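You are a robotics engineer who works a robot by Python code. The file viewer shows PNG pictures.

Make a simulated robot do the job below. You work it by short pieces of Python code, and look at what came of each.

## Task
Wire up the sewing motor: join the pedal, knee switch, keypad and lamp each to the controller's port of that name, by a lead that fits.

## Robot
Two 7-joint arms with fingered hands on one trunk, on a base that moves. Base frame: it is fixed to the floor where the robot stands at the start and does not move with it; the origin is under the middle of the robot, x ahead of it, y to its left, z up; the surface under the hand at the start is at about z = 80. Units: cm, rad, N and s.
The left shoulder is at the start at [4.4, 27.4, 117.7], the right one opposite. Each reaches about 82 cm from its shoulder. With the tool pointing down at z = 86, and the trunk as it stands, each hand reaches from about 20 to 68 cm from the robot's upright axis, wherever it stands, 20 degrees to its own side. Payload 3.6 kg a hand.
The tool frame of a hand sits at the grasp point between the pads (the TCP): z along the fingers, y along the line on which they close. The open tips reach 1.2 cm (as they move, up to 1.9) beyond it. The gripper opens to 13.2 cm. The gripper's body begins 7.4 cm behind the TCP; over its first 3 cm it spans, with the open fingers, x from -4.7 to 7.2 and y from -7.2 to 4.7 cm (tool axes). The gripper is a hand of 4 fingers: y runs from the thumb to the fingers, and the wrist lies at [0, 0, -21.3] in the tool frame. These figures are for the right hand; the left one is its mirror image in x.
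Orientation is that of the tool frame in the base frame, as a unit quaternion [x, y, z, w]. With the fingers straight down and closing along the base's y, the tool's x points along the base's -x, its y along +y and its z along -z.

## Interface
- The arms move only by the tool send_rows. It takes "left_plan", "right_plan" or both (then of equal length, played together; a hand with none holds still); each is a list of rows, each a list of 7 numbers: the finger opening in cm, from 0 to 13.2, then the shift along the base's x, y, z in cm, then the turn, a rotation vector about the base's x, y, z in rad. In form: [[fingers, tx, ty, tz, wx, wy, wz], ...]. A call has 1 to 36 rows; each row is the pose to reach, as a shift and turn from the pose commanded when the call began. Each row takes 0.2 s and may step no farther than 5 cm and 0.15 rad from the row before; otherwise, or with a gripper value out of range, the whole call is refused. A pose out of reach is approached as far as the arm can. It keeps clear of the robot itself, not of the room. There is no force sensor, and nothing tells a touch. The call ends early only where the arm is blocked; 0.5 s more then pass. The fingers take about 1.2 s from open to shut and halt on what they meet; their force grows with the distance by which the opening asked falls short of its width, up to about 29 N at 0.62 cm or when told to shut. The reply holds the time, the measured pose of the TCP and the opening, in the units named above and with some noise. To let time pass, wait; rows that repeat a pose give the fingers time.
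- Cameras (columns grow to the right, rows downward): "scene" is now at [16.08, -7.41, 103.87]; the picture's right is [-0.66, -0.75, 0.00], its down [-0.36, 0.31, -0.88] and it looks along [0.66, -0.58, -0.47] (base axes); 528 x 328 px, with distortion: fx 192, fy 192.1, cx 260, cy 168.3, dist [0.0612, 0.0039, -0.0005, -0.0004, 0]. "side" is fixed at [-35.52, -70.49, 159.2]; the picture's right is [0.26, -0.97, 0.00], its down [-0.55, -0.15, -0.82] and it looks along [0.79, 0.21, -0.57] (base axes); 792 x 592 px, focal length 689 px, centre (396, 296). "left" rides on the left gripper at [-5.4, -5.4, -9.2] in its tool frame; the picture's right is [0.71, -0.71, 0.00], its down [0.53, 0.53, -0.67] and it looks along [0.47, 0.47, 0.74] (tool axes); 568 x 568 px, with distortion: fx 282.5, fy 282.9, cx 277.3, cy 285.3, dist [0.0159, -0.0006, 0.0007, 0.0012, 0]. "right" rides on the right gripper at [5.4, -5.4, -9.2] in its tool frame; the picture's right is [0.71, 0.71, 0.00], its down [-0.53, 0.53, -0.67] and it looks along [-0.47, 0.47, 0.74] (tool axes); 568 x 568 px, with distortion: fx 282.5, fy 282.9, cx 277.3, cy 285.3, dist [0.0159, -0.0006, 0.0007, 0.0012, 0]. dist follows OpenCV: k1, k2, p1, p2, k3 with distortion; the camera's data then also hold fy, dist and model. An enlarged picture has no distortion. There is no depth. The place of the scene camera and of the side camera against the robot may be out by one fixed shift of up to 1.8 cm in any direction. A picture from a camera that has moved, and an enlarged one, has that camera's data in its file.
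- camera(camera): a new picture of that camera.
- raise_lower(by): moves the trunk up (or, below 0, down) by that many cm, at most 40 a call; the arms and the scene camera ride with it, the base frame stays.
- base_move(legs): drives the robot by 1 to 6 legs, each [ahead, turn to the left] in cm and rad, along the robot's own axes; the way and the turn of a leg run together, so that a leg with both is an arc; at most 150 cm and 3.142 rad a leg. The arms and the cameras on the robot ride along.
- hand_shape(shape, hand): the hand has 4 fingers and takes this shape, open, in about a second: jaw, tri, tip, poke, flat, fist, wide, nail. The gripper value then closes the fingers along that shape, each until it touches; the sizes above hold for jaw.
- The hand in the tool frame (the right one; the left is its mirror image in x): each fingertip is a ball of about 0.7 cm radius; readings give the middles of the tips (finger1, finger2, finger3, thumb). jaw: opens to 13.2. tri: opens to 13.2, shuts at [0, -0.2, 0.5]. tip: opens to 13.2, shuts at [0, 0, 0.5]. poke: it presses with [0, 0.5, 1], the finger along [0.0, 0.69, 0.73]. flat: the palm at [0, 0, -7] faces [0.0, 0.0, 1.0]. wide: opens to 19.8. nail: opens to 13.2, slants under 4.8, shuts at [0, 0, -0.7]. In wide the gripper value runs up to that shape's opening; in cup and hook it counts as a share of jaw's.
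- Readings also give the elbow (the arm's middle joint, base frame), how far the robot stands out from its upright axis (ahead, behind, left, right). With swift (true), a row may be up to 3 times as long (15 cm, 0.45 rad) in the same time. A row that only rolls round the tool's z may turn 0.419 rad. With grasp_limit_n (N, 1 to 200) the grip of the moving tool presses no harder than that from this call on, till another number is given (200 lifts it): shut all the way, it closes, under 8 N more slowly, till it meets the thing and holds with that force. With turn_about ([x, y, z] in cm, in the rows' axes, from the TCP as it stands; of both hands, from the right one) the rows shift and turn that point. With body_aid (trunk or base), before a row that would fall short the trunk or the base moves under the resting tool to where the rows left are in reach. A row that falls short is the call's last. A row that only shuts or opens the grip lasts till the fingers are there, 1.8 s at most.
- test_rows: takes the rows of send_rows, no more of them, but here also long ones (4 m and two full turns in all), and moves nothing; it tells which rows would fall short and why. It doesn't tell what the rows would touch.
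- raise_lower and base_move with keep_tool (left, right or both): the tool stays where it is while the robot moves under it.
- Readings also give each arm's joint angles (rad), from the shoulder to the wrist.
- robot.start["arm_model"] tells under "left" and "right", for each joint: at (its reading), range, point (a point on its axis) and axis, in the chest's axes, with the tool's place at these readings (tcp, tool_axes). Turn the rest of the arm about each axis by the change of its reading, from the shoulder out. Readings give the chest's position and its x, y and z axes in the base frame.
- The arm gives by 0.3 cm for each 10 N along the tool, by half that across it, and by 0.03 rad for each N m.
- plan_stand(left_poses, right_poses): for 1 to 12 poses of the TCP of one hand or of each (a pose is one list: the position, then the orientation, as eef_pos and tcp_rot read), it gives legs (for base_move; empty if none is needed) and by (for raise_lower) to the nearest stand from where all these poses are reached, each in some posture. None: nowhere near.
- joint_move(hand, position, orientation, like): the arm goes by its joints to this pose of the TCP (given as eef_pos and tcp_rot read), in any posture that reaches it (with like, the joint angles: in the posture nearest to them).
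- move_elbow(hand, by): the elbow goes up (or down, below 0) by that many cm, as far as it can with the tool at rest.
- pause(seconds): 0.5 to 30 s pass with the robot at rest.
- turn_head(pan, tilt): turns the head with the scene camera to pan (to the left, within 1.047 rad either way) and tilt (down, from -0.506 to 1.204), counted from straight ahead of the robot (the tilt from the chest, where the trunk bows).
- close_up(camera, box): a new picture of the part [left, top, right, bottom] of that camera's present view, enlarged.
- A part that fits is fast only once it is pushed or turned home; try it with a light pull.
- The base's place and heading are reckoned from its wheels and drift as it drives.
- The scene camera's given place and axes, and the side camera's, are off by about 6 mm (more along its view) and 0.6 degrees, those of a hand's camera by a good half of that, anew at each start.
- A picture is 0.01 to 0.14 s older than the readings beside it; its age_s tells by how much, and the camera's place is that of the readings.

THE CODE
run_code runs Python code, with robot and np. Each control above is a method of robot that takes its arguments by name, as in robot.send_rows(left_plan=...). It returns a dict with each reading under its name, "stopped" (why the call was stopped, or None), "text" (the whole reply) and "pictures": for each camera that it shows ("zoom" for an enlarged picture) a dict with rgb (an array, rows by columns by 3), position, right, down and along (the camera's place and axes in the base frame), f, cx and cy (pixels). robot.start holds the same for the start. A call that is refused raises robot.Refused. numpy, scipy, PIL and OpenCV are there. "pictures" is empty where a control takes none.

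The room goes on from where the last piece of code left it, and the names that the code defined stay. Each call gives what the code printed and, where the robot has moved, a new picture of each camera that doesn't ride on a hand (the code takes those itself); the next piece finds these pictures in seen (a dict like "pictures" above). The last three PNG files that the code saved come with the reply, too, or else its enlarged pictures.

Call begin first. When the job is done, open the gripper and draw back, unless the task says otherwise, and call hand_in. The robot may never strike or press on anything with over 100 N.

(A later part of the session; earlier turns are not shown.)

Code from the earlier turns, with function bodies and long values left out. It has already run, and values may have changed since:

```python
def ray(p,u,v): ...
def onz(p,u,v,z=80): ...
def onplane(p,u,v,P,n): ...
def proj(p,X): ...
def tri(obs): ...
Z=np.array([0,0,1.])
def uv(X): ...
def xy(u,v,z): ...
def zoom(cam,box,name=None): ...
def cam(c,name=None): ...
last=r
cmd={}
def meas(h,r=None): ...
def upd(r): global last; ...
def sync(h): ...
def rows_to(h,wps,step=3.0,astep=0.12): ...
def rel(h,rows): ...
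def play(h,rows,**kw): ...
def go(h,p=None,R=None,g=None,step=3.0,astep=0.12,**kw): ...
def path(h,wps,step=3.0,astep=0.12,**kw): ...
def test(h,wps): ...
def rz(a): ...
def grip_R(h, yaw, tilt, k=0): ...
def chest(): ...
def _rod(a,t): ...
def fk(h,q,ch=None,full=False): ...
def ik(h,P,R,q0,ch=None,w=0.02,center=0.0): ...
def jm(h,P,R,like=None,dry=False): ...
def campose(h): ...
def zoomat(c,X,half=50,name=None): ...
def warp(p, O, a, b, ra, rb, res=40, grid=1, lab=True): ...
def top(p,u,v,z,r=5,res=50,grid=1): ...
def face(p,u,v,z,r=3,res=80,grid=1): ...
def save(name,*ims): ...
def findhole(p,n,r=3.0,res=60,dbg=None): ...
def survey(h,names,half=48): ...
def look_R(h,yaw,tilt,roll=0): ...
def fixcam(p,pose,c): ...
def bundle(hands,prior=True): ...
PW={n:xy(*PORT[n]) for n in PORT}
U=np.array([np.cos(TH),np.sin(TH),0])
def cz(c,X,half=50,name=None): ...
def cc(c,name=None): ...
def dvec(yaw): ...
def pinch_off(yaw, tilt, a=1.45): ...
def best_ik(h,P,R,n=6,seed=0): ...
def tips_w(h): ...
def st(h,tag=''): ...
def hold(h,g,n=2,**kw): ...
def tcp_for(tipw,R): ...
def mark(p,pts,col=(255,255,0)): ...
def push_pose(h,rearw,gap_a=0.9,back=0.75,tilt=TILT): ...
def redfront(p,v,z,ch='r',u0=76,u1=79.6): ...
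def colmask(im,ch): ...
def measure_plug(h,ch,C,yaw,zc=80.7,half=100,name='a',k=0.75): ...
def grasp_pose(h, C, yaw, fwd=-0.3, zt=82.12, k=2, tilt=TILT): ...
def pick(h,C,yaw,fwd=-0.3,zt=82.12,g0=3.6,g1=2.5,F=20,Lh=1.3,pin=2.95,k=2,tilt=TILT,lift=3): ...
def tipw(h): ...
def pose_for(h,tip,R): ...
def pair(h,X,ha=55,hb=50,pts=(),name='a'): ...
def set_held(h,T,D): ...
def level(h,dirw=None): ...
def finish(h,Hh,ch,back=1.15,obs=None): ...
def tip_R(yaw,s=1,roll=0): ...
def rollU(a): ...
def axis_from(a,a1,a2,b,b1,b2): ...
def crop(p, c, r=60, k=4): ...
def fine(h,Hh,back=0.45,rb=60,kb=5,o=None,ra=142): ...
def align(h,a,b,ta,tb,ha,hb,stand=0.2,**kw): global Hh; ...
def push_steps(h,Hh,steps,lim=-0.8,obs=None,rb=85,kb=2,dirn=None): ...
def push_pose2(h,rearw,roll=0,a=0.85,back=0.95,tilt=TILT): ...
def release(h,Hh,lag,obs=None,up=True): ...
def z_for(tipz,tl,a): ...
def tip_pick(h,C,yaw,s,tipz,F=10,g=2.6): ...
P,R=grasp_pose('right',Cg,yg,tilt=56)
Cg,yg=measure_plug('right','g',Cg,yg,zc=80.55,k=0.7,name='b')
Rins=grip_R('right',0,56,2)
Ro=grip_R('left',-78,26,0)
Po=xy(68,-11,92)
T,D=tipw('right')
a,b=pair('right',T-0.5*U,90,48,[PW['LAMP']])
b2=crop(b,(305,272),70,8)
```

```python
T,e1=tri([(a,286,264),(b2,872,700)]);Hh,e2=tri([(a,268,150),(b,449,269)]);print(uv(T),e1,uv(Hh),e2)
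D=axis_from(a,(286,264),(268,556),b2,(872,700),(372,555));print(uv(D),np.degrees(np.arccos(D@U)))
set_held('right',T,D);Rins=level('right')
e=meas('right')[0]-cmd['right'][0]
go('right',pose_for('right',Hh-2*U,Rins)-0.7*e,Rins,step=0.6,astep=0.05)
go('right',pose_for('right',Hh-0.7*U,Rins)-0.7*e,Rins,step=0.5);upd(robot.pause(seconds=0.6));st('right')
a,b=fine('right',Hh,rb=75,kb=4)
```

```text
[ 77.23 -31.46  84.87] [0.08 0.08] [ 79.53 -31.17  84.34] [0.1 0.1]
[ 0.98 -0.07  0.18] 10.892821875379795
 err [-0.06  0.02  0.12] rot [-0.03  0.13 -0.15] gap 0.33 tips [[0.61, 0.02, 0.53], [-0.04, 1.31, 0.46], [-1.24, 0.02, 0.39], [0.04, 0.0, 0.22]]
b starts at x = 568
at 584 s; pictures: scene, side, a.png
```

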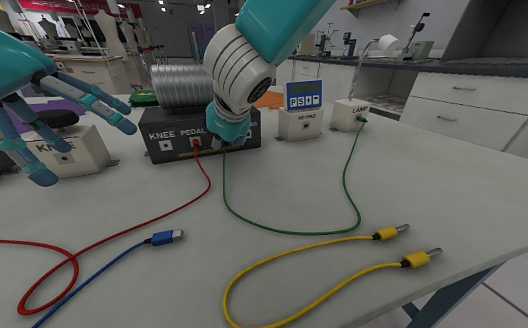

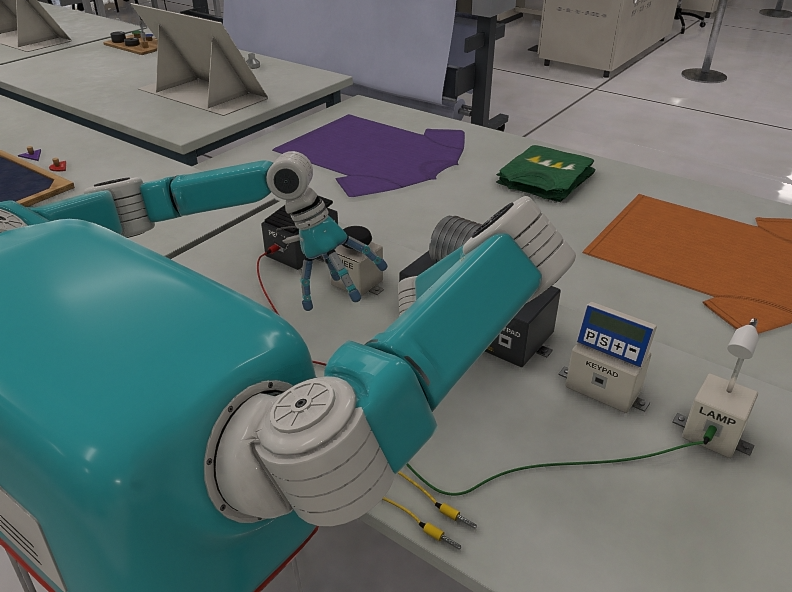

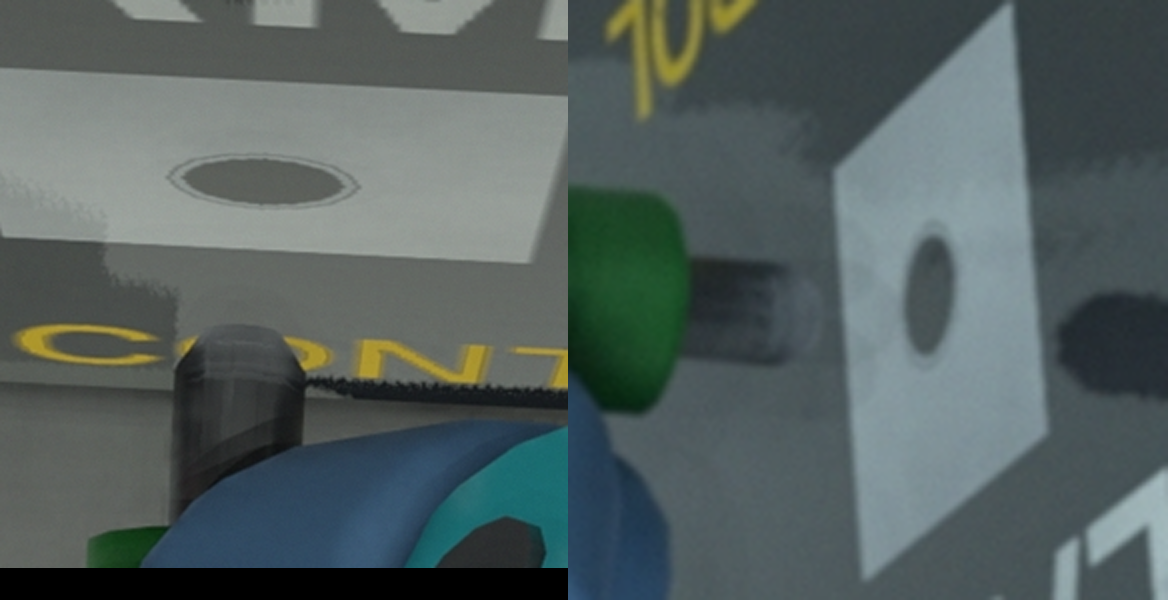

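```python
a,b=align('right',a,b,(242,333),(247,318),(263,181),(362,295),rb=75,kb=4)
```

```text
tip [ 78.76 -31.02  84.53] [0.05 0.05] hole [ 79.46 -31.07  84.32] [0.07 0.07] d [ 0.7  -0.05 -0.21]
 err [-0.13 -0.07  0.02] rot [-0.22  0.08 -0.12] gap 0.33 tips [[0.61, 0.02, 0.53], [-0.04, 1.31, 0.46], [-1.24, 0.02, 0.39], [0.04, 0.0, 0.22]]
b starts at x = 568
at 585 s; pictures: scene, side, a.png
```

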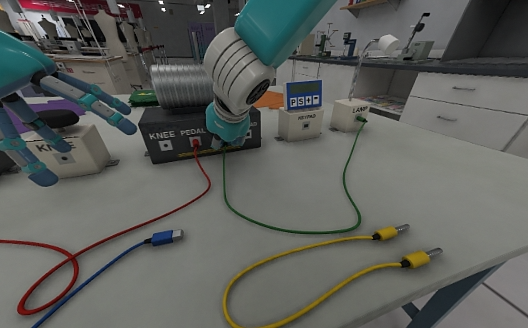

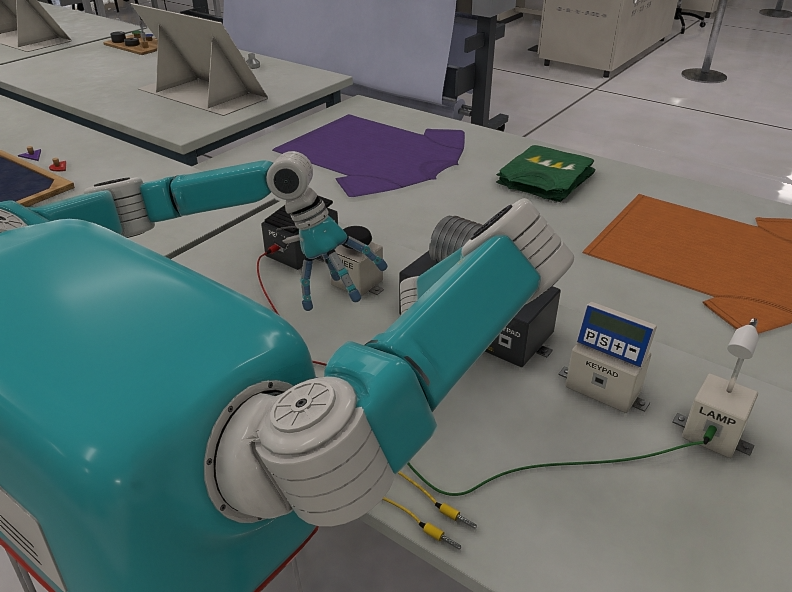

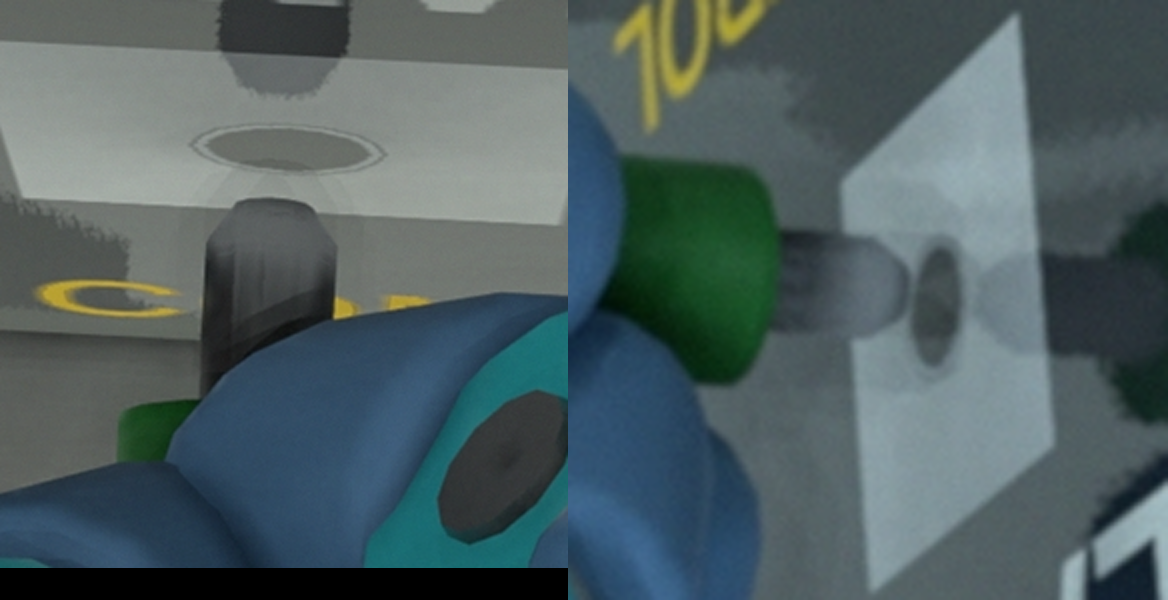

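```python
T,e1=tri([(a,273,206),(b,334,289)]);Hh,e2=tri([(a,288,149),(b,369,306)]);d=Hh-T;print(uv(d))
go('right',cmd['right'][0]+0.8*(d-U*(d@U)));hold('right',0,2,grasp_limit_n=28)
push_steps('right',Hh,[0.4,0.3,0.25,0.2,0.2,0.15,0.15,0.15],lim=-0.7)
a=cz('right',Hh-2.0*U,70,'c');st('right')
```

```text
[ 0.22 -0.05  0.06]
0.4 err [-0.05 -0.02 -0.03] u 77.21
0.3 err [-0.15 -0.08  0.04] u 77.42
0.25 err [-0.38  0.09  0.03] u 77.44
0.2 err [-0.51  0.21 -0.08] u 77.51
0.2 err [-0.54  0.11 -0.05] u 77.68
0.15 err [-0.55  0.16  0.08] u 77.82
0.15 err [-0.49  0.14  0.05] u 78.03
0.15 err [-0.63  0.15  0.05] u 78.04
 err [-0.63  0.15  0.05] rot [ 0.21  0.87 -0.06] gap 0.36 tips [[0.61, 0.02, 0.53], [-0.04, 1.31, 0.46], [-1.1, 0.04, 0.36], [0.04, 0.0, 0.22]]
at 594 s; pictures: scene, side, a.png, c.png
```

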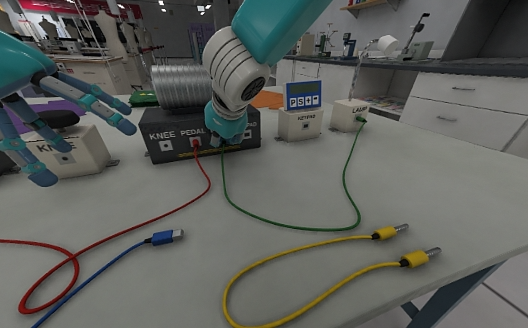

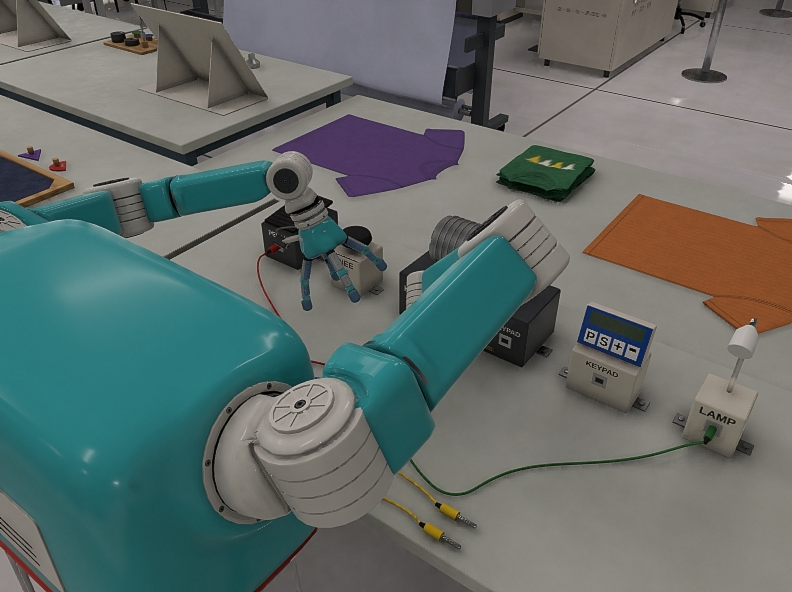

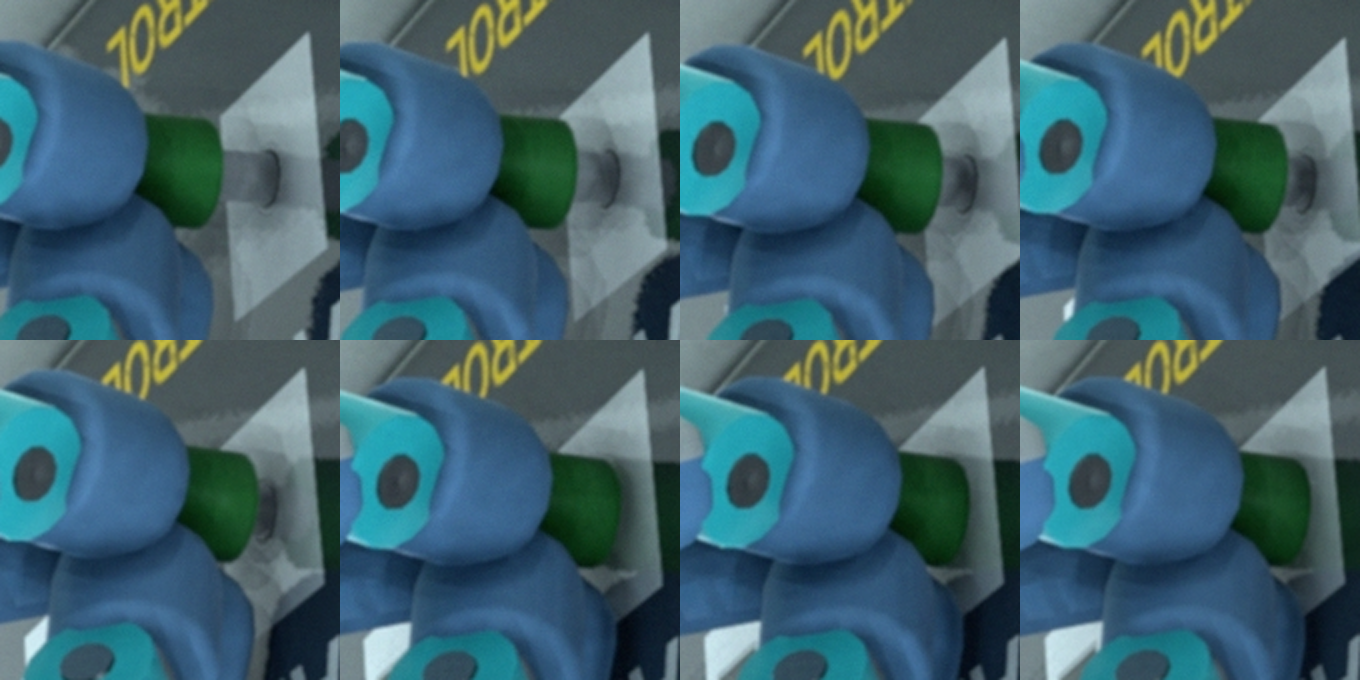

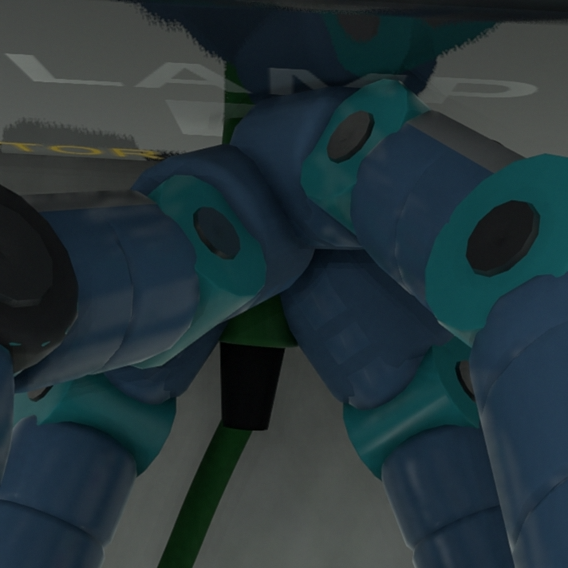

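```python
go('right',cmd['right'][0]+0.12*U);upd(robot.pause(seconds=0.5));st('right')
release('right',Hh,0.7)
```

```text
err [-0.74  0.14  0.04] rot [0.17 0.85 0.03] gap 0.35 tips [[0.61, 0.02, 0.53], [-0.04, 1.31, 0.46], [-1.1, 0.04, 0.36], [0.04, 0.0, 0.22]]
pull err [ 0.12 -0.04  0.07] rot [ 0.01  0.14 -0.24] gap 0.28 tips [[0.88, 0.03, 0.63], [-0.04, 1.31, 0.46], [-1.28, 0.01, 0.47], [0.04, -0.19, 0.43]]
at 604 s; pictures: scene, side, a.png
```

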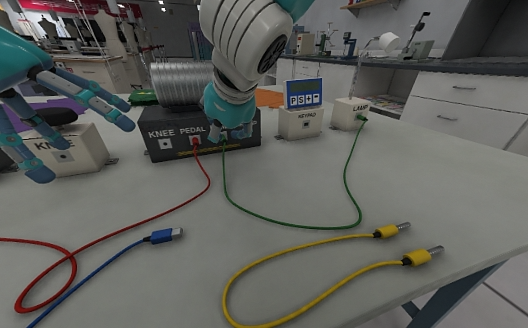

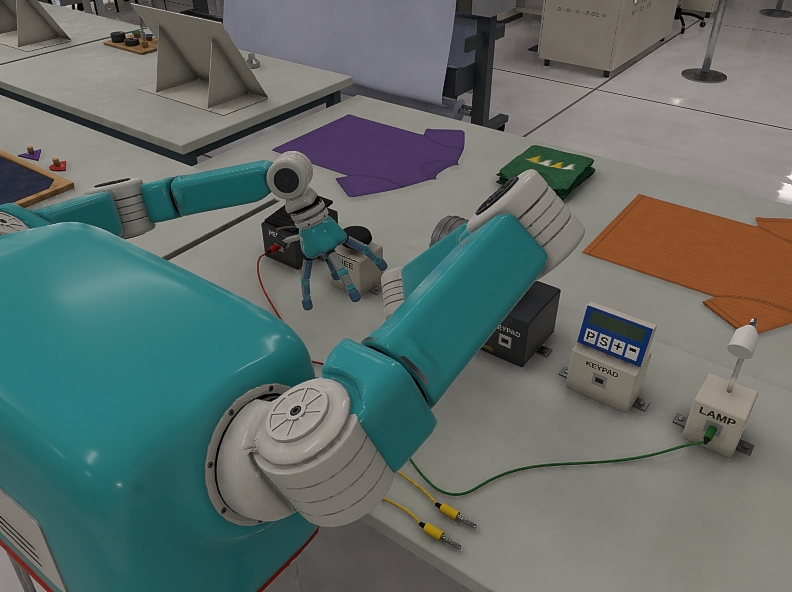

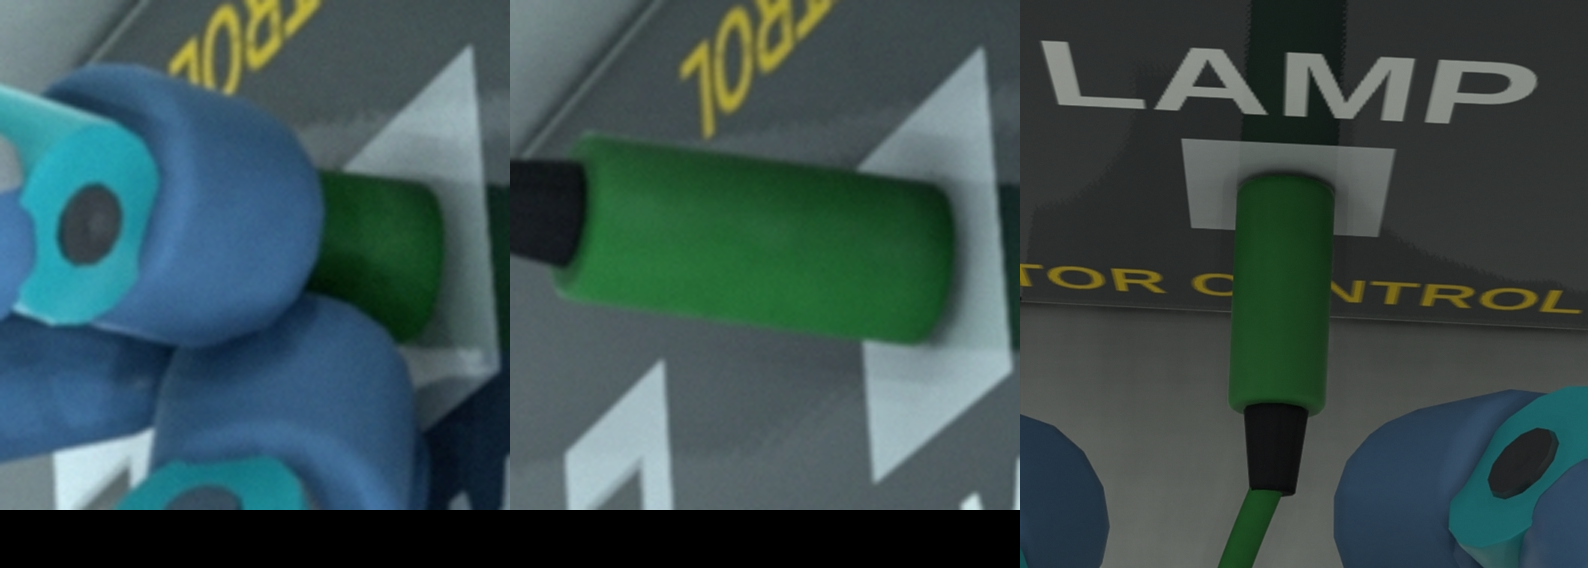

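```python
go('left',xy(58,4,102),grip_R('left',-60,20,0))
go('right',xy(62,-30,95),grip_R('right',-40,40,2),10)
go('right',xy(55,-24,93),grip_R('right',-70,35,2));upd(robot.pause(seconds=0.6))
Cb,yb=measure_plug('right','b',xy(53.5,-21,81.2),-100,zc=81.2,half=90)
Cb[2]=80.6
q=np.array(last['right_joint angles']);print(q)
for tl in (52,56):
    P,R=grasp_pose('right',Cb,yb,tilt=tl);print(ik('right',P,R,q,center=0.1,w=0.05))
print(test('right',[(P+[0,0,8],R),(P,R)]))
```

```text
centre [ 56.11 -18.02] yaw -96.4 len 2.6 wid 1.43
[ 1.97  0.12 -1.77  1.5   1.77 -1.63 -1.05]
(array([ 1.48, -0.4 , -1.57,  0.49,  1.3 , -2.  , -1.11]), np.float64(3.479502083711605), np.float64(5.551115123125783e-17))
(array([ 1.5 , -0.4 , -1.65,  0.51,  1.37, -2.01, -1.1 ]), np.float64(4.426436291855819), np.float64(1.2904677326730507e-12))
right hand would fall short: row 1, 2 (row 1: the arm would meet the robot's body; short by 5.1 cm and 0.436 rad; no clear posture reaches the last pose from here; with body_aid the robot looks for a place from which the rows are in reach)
right fingertips at the last pose, as now bent (base frame): [[41.3, -37.2, 85.2], [43.3, -33.2, 78.5], [50.5, -36.8, 78.6], [48.4, -40.9, 85.1]]
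at 610 s; pictures: scene, side, a.png
```

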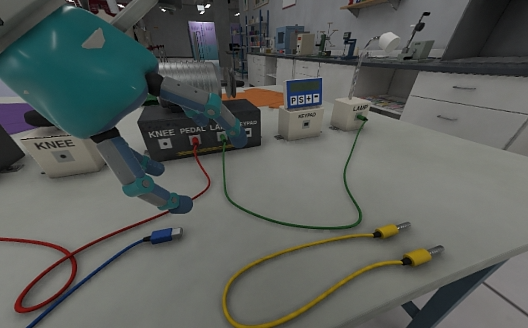

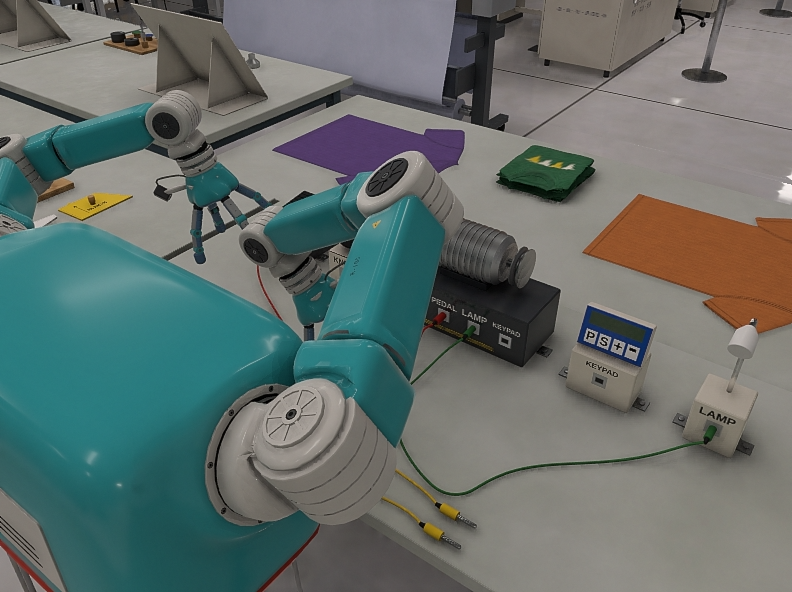

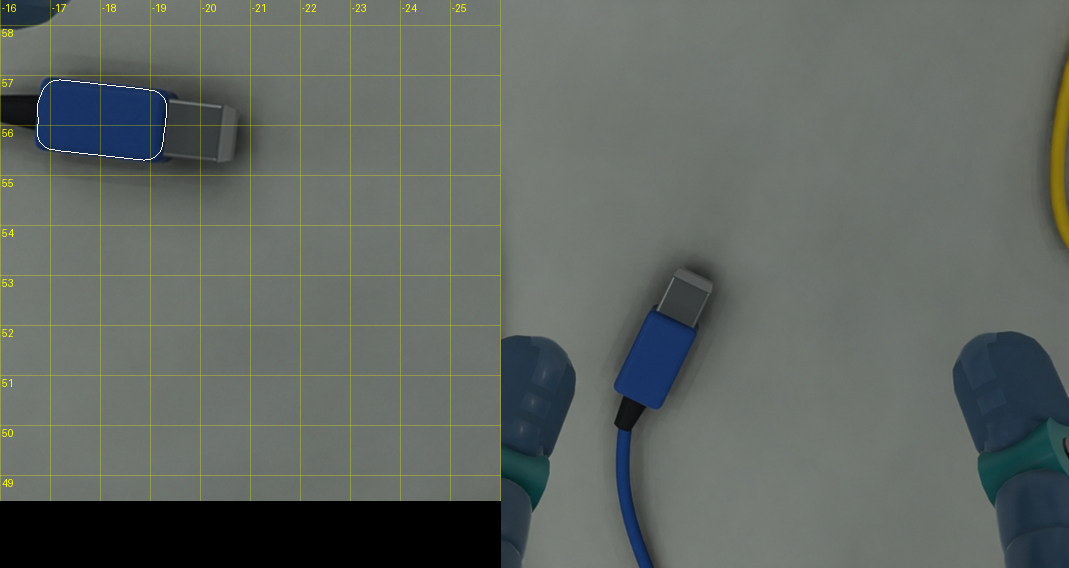

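```python
go('right',xy(58,-26,96),tip_R(-115,1))
go('right',xy(58,-24,96),tip_R(-200,1));go('right',xy(57,-20,92),tip_R(-96.4,-1))
upd(robot.hand_shape(shape='tip',hand='right'));cmd['right'][2]=13.2
go('right',xy(56.2,-18.2,86),g=5);upd(robot.pause(seconds=1.0));print(last['right_joint angles'])
Cb,yb=measure_plug('right','b',xy(56.1,-18,81.1),-96,zc=81.1,half=90,name='b')
z0=tip_pick('right',Cb,yb,-1,80.75,F=12,g=3.0)
go('right',cmd['right'][0]+2.5*Z,step=0.6)
a=cz('right',meas('right')[0],90,'a')
```

```text
[1.927, 0.209, -1.932, 1.482, 1.991, -0.937, 1.548]
centre [ 56.04 -17.69] yaw -95.8 len 2.6 wid 1.48
 err [-0.03 -0.06  0.06] rot [-0.16  0.04 -0.16] gap 2.98 tips [[9.44, -0.01, -0.67], [0.0, 2.04, 0.52], [-9.59, -0.01, -0.98], [0.02, -2.1, 0.42]]
 err [-0.12 -0.03  0.11] rot [-0.06  0.1  -0.16] gap 1.4 tips [[8.98, 0.02, -0.35], [-0.07, 1.25, 0.38], [-9.26, -0.02, -0.71], [-0.05, -1.12, 0.37]]
at 627 s; pictures: scene, side, b.png, a.png
```

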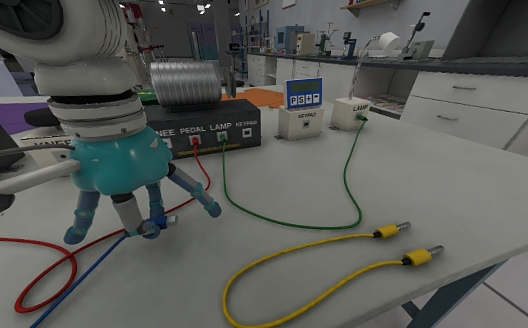

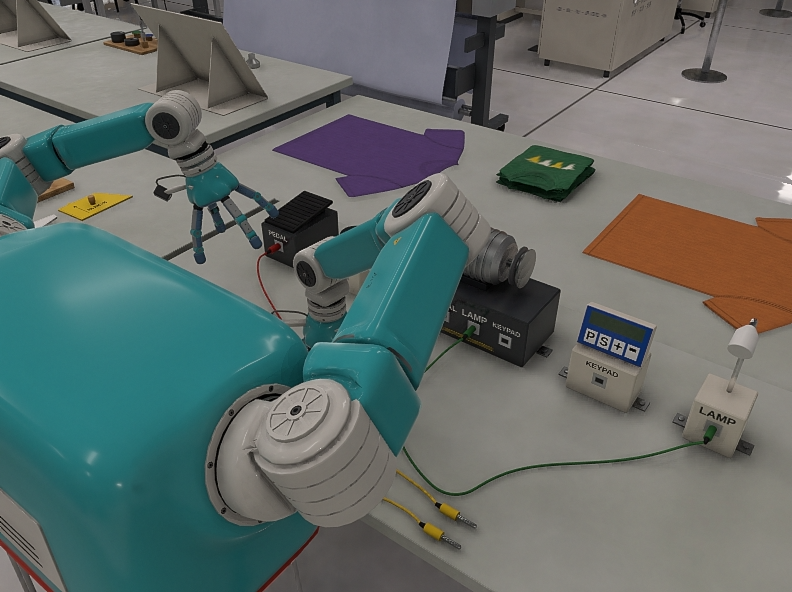

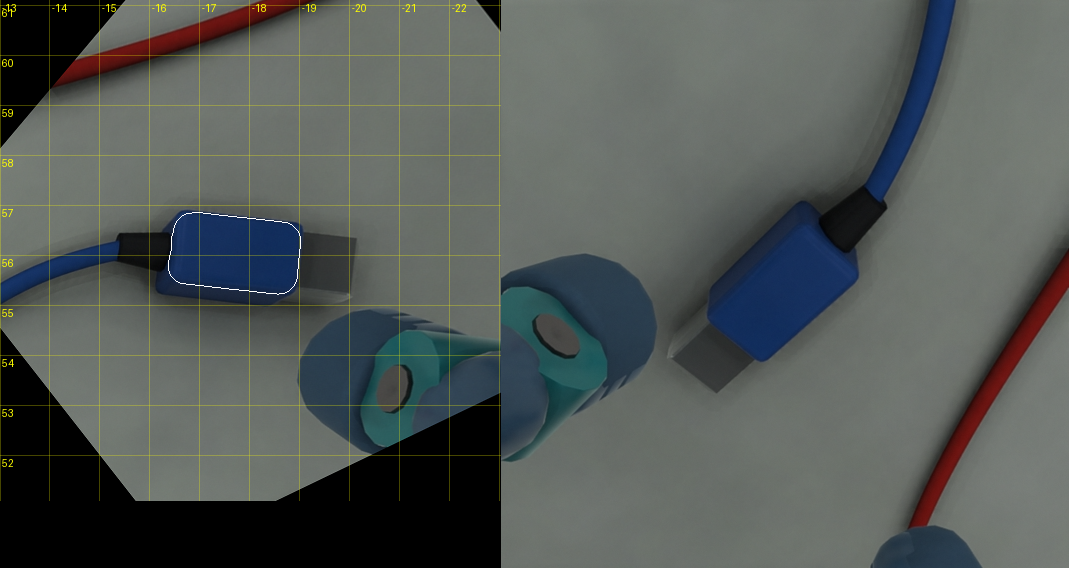

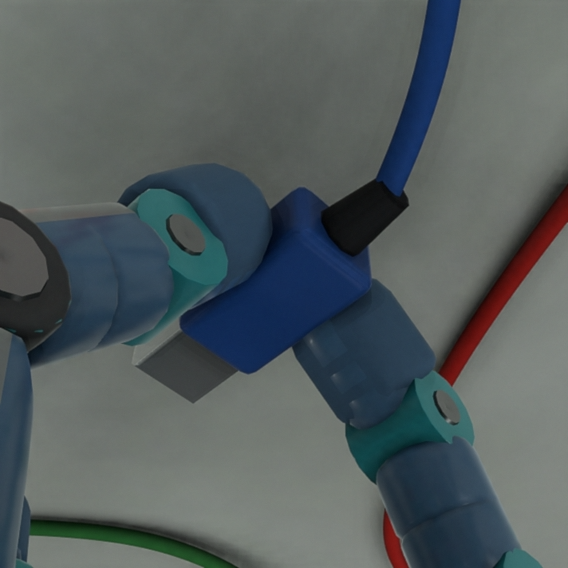

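```python
upd(robot.turn_head(pan=0.15,tilt=0.7));ims=[]
for (u,v,z) in [(55,-34,90),(54,-48,92),(54,-60,92)]:
    go('right',xy(u,v,z),tip_R(-90,-1),step=1.0);ims.append(cam('scene')['rgb'])
save('a',*ims);st('right')
```

```text
err [ 0.   -0.03 -0.07] rot [-0.29  0.22 -0.05] gap 1.32 tips [[8.31, 0.0, 0.15], [-0.01, 1.23, 0.56], [-7.55, -0.03, 0.37], [0.03, -0.97, 0.43]]
at 639 s; pictures: scene, side, a.png
```

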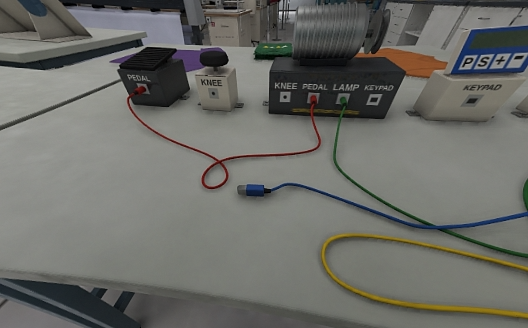

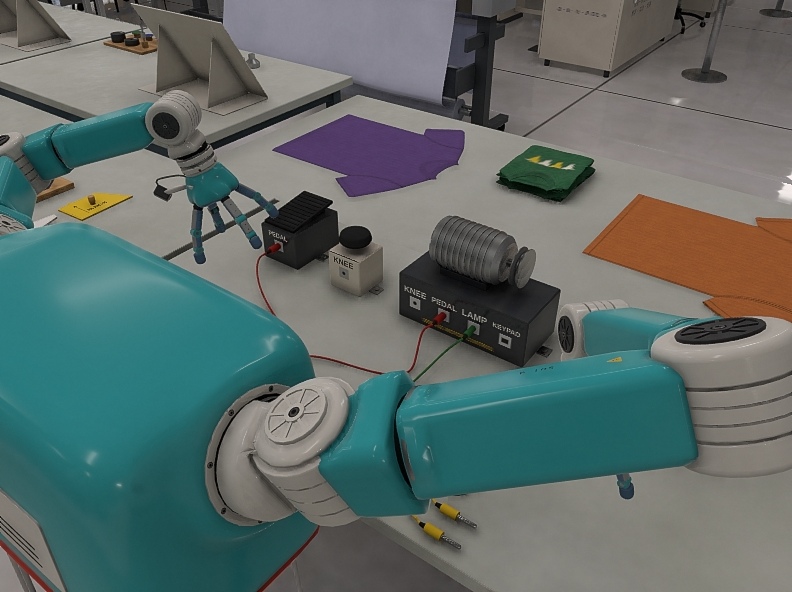

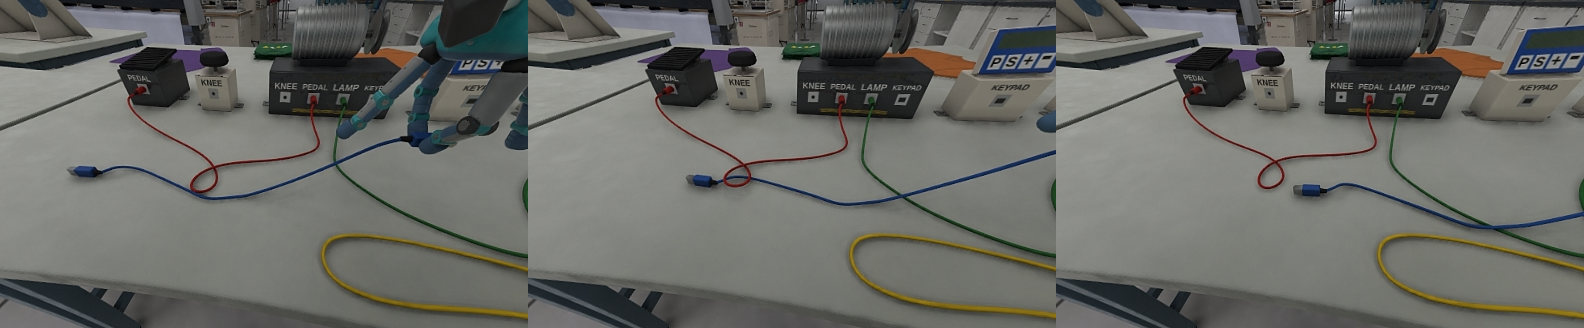

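```python
go('right',xy(54,-66,92),step=1.0)
upd(robot.turn_head(pan=-0.3,tilt=0.65))
go('right',xy(65,-48,88),tip_R(-45,-1),step=1.0,astep=0.08)
go('right',xy(65.5,-47.5,z0+1.0),step=0.8)
a=cz('right',meas('right')[0],90);s=cz('scene',meas('right')[0],28);save('a',a['rgb'],s['rgb']);st('right');print(last['right_joint angles'])
```

```text
err [-0.12  0.07 -0.03] rot [ 0.1  -0.06 -0.03] gap 1.27 tips [[8.31, 0.0, 0.15], [0.01, 1.15, 0.39], [-7.55, -0.03, 0.37], [-0.04, -1.09, 0.56]]
[1.625, 0.883, -1.986, 1.583, 1.789, -0.923, 0.112]
at 648 s; pictures: scene, side, a.png
```

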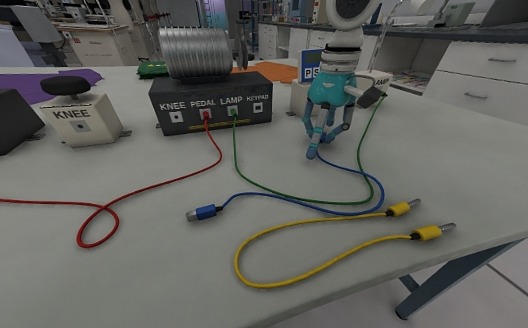

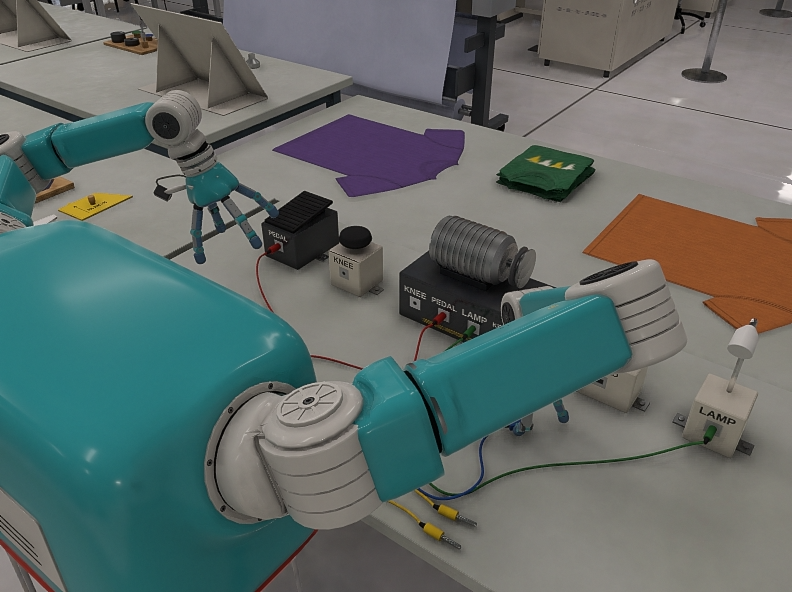

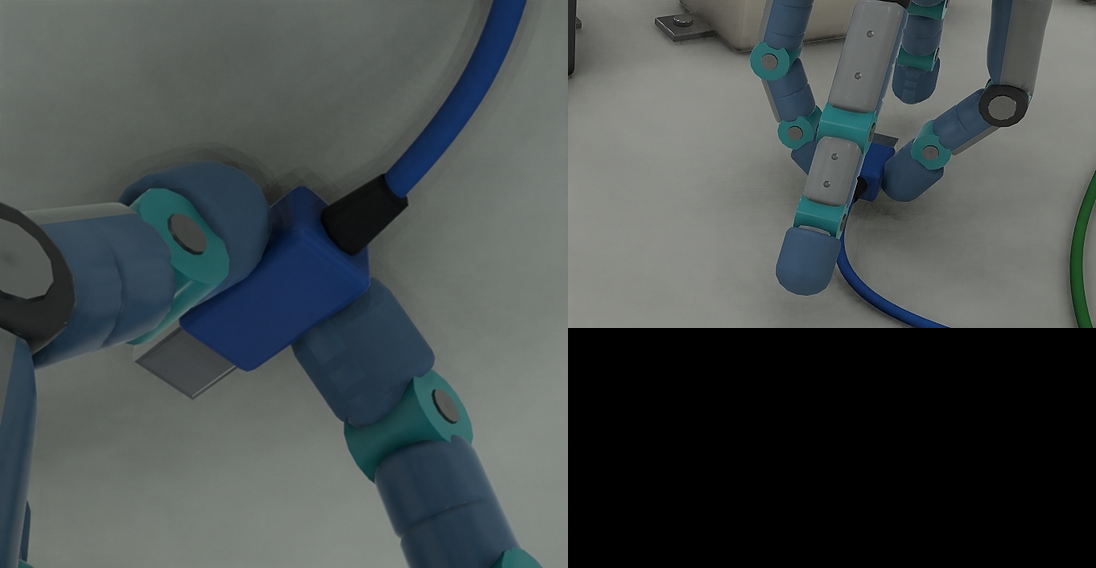

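```python
go('right',xy(66,-47.5,z0+1.0),tip_R(-20,-1),astep=0.08)
go('right',xy(66,-47.5,z0+0.25),step=0.4);st('right')
hold('right',2.0,3);upd(robot.pause(seconds=1.2));hold('right',3.2,3,grasp_limit_n=30);upd(robot.pause(seconds=1))
go('right',cmd['right'][0]+5*Z,step=1.0);go('right',xy(63,-47.5,94))
upd(robot.hand_shape(shape='jaw',hand='right'));cmd['right'][2]=13.2
Cb=xy(66,-47.5,80.55);yb=-20
P,R=grasp_pose('right',Cb,yb,tilt=56)
path('right',[(xy(63,-47.5,96),grip_R('right',-80,10,2),6),(P+[0,0,10],R),(P+[0,0,4],R)]);upd(robot.pause(seconds=0.8));print(last['right_joint angles'])
Cb,yb=measure_plug('right','b',Cb,yb,zc=81.1,k=0.7)
```

```text
err [-0.06  0.1  -0.09] rot [-0.04 -0.11 -0.23] gap 1.4 tips [[8.31, 0.0, 0.15], [0.01, 1.15, 0.39], [-7.55, -0.03, 0.37], [-0.04, -1.14, 0.37]]
[1.716, 0.731, -2.241, 2.112, 0.454, -1.414, -1.367]
centre [ 66.07 -47.64] yaw -21.3 len 2.5 wid 1.46
at 665 s; pictures: scene, side, a.png
```

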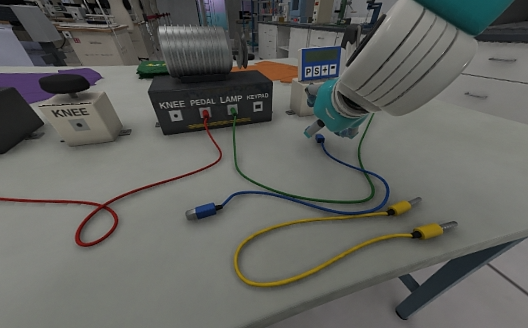

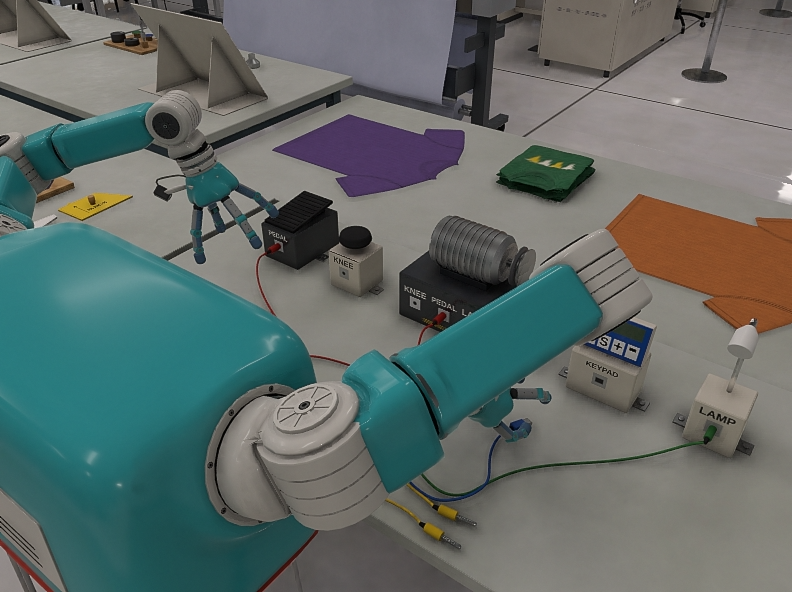

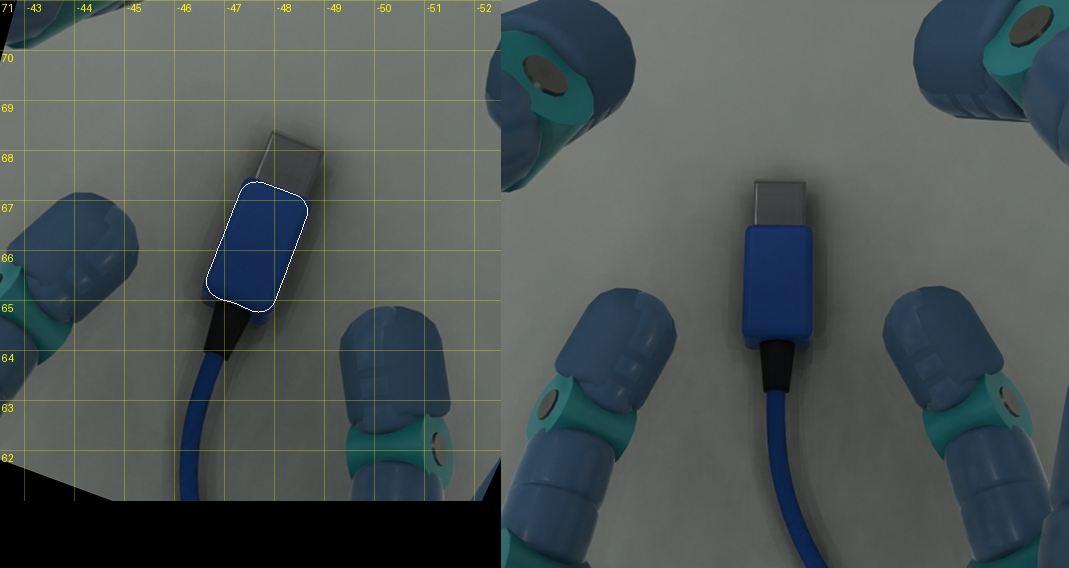

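```python
Cb[2]=80.55
pick('right',Cb,yb,fwd=-0.7,zt=82.02,g0=3.5,g1=2.6,F=22,pin=1.35,tilt=56)
```

```text
pre err [ 0.12 -0.06  0.27] rot [ 0.19  0.04 -0.21] gap 2.56 tips [[1.99, 0.01, 0.49], [-0.02, 1.81, 0.53], [-1.9, 0.04, 0.5], [0.05, -2.03, 0.56]]
[83.17 80.92 80.88 83.2 ]
shut err [ 0.18 -0.04  0.16] rot [ 0.19  0.04 -0.21] gap 1.0 tips [[0.61, -0.03, 0.38], [0.04, 1.55, 0.46], [-1.65, 0.02, 0.45], [0.04, -0.19, 0.2]]
up err [-0.04 -0.01  0.02] rot [ 0.19  0.04 -0.21] gap 1.0 tips [[0.61, -0.03, 0.38], [0.04, 1.55, 0.46], [-1.65, 0.02, 0.45], [0.04, -0.19, 0.2]]
at 674 s; pictures: scene, side, a.png
```

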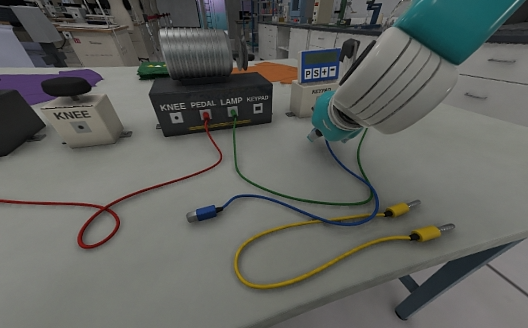

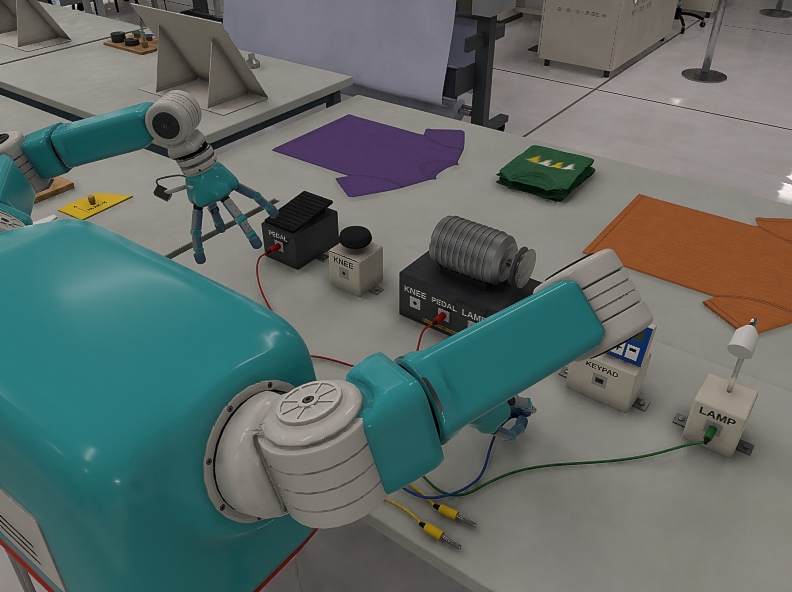

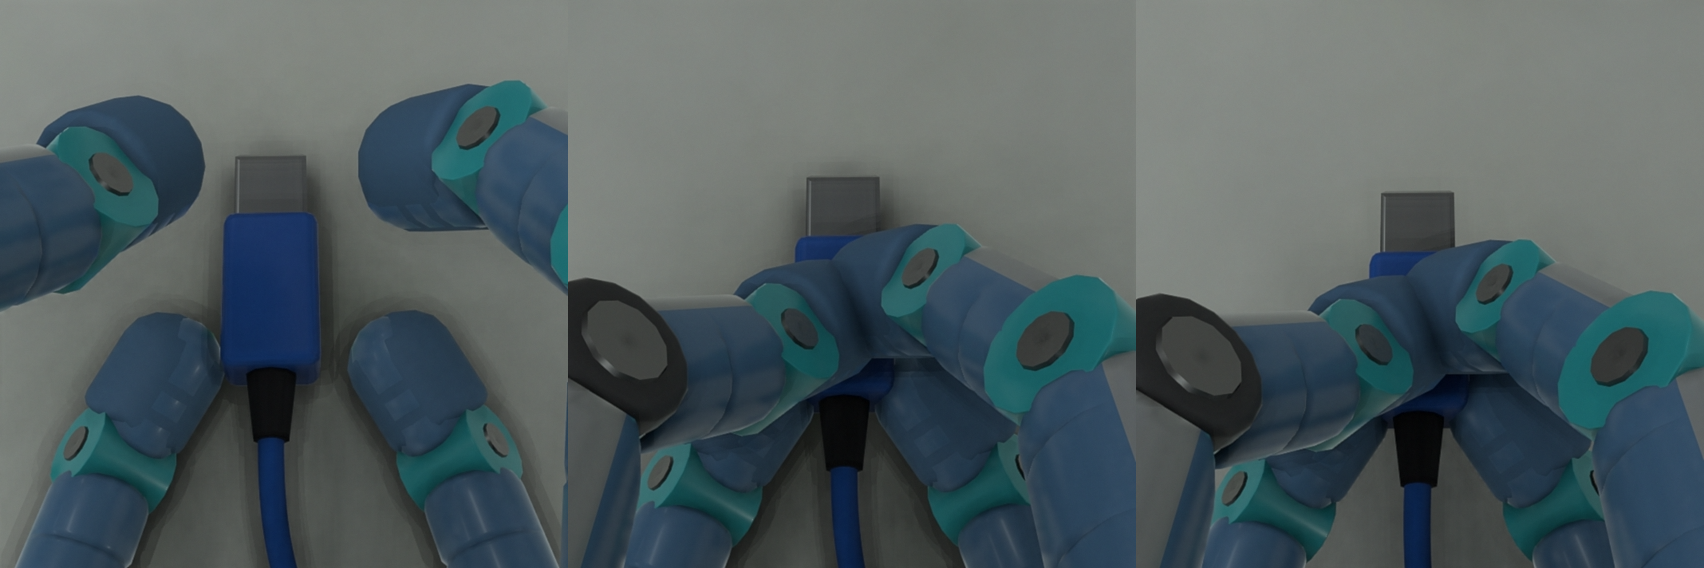

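```python
Rins=grip_R('right',0,56,2)
path('right',[(cmd['right'][0]+2*Z,),(pose_for('right',PW['keypad']-6*U+1*Z,Rins),Rins),(pose_for('right',PW['keypad']-2*U,Rins),Rins)],step=1.0,astep=0.08)
Ro=grip_R('left',-76,28,0);Po=xy(67,-30,94)
print(ik('left',Po,Ro,np.array(last['left_joint angles']),center=0.1,w=0.05))
path('left',[(xy(63,-14,98),Ro),(Po,Ro)],step=2);upd(robot.pause(seconds=0.6))
T,D=tipw('right');print(uv(T),last['right_joint angles'])
a=cz('right',T-0.5*U,90);b=cz('left',T-0.3*U,48);b=crop(b,proj(b,T-0.1*U),140,3);save('a',a['rgb'],b['rgb'])
```

```text
(array([ 1.41,  0.35, -1.13,  1.33,  1.43, -1.16, -0.9 ]), np.float64(0.0017306714557338194), np.float64(0.7505289830974252))
[ 77.39 -54.8   84.45] [1.576, 1.087, -2.168, 1.862, 0.042, -0.792, -1.712]
at 683 s; pictures: scene, side, a.png
```

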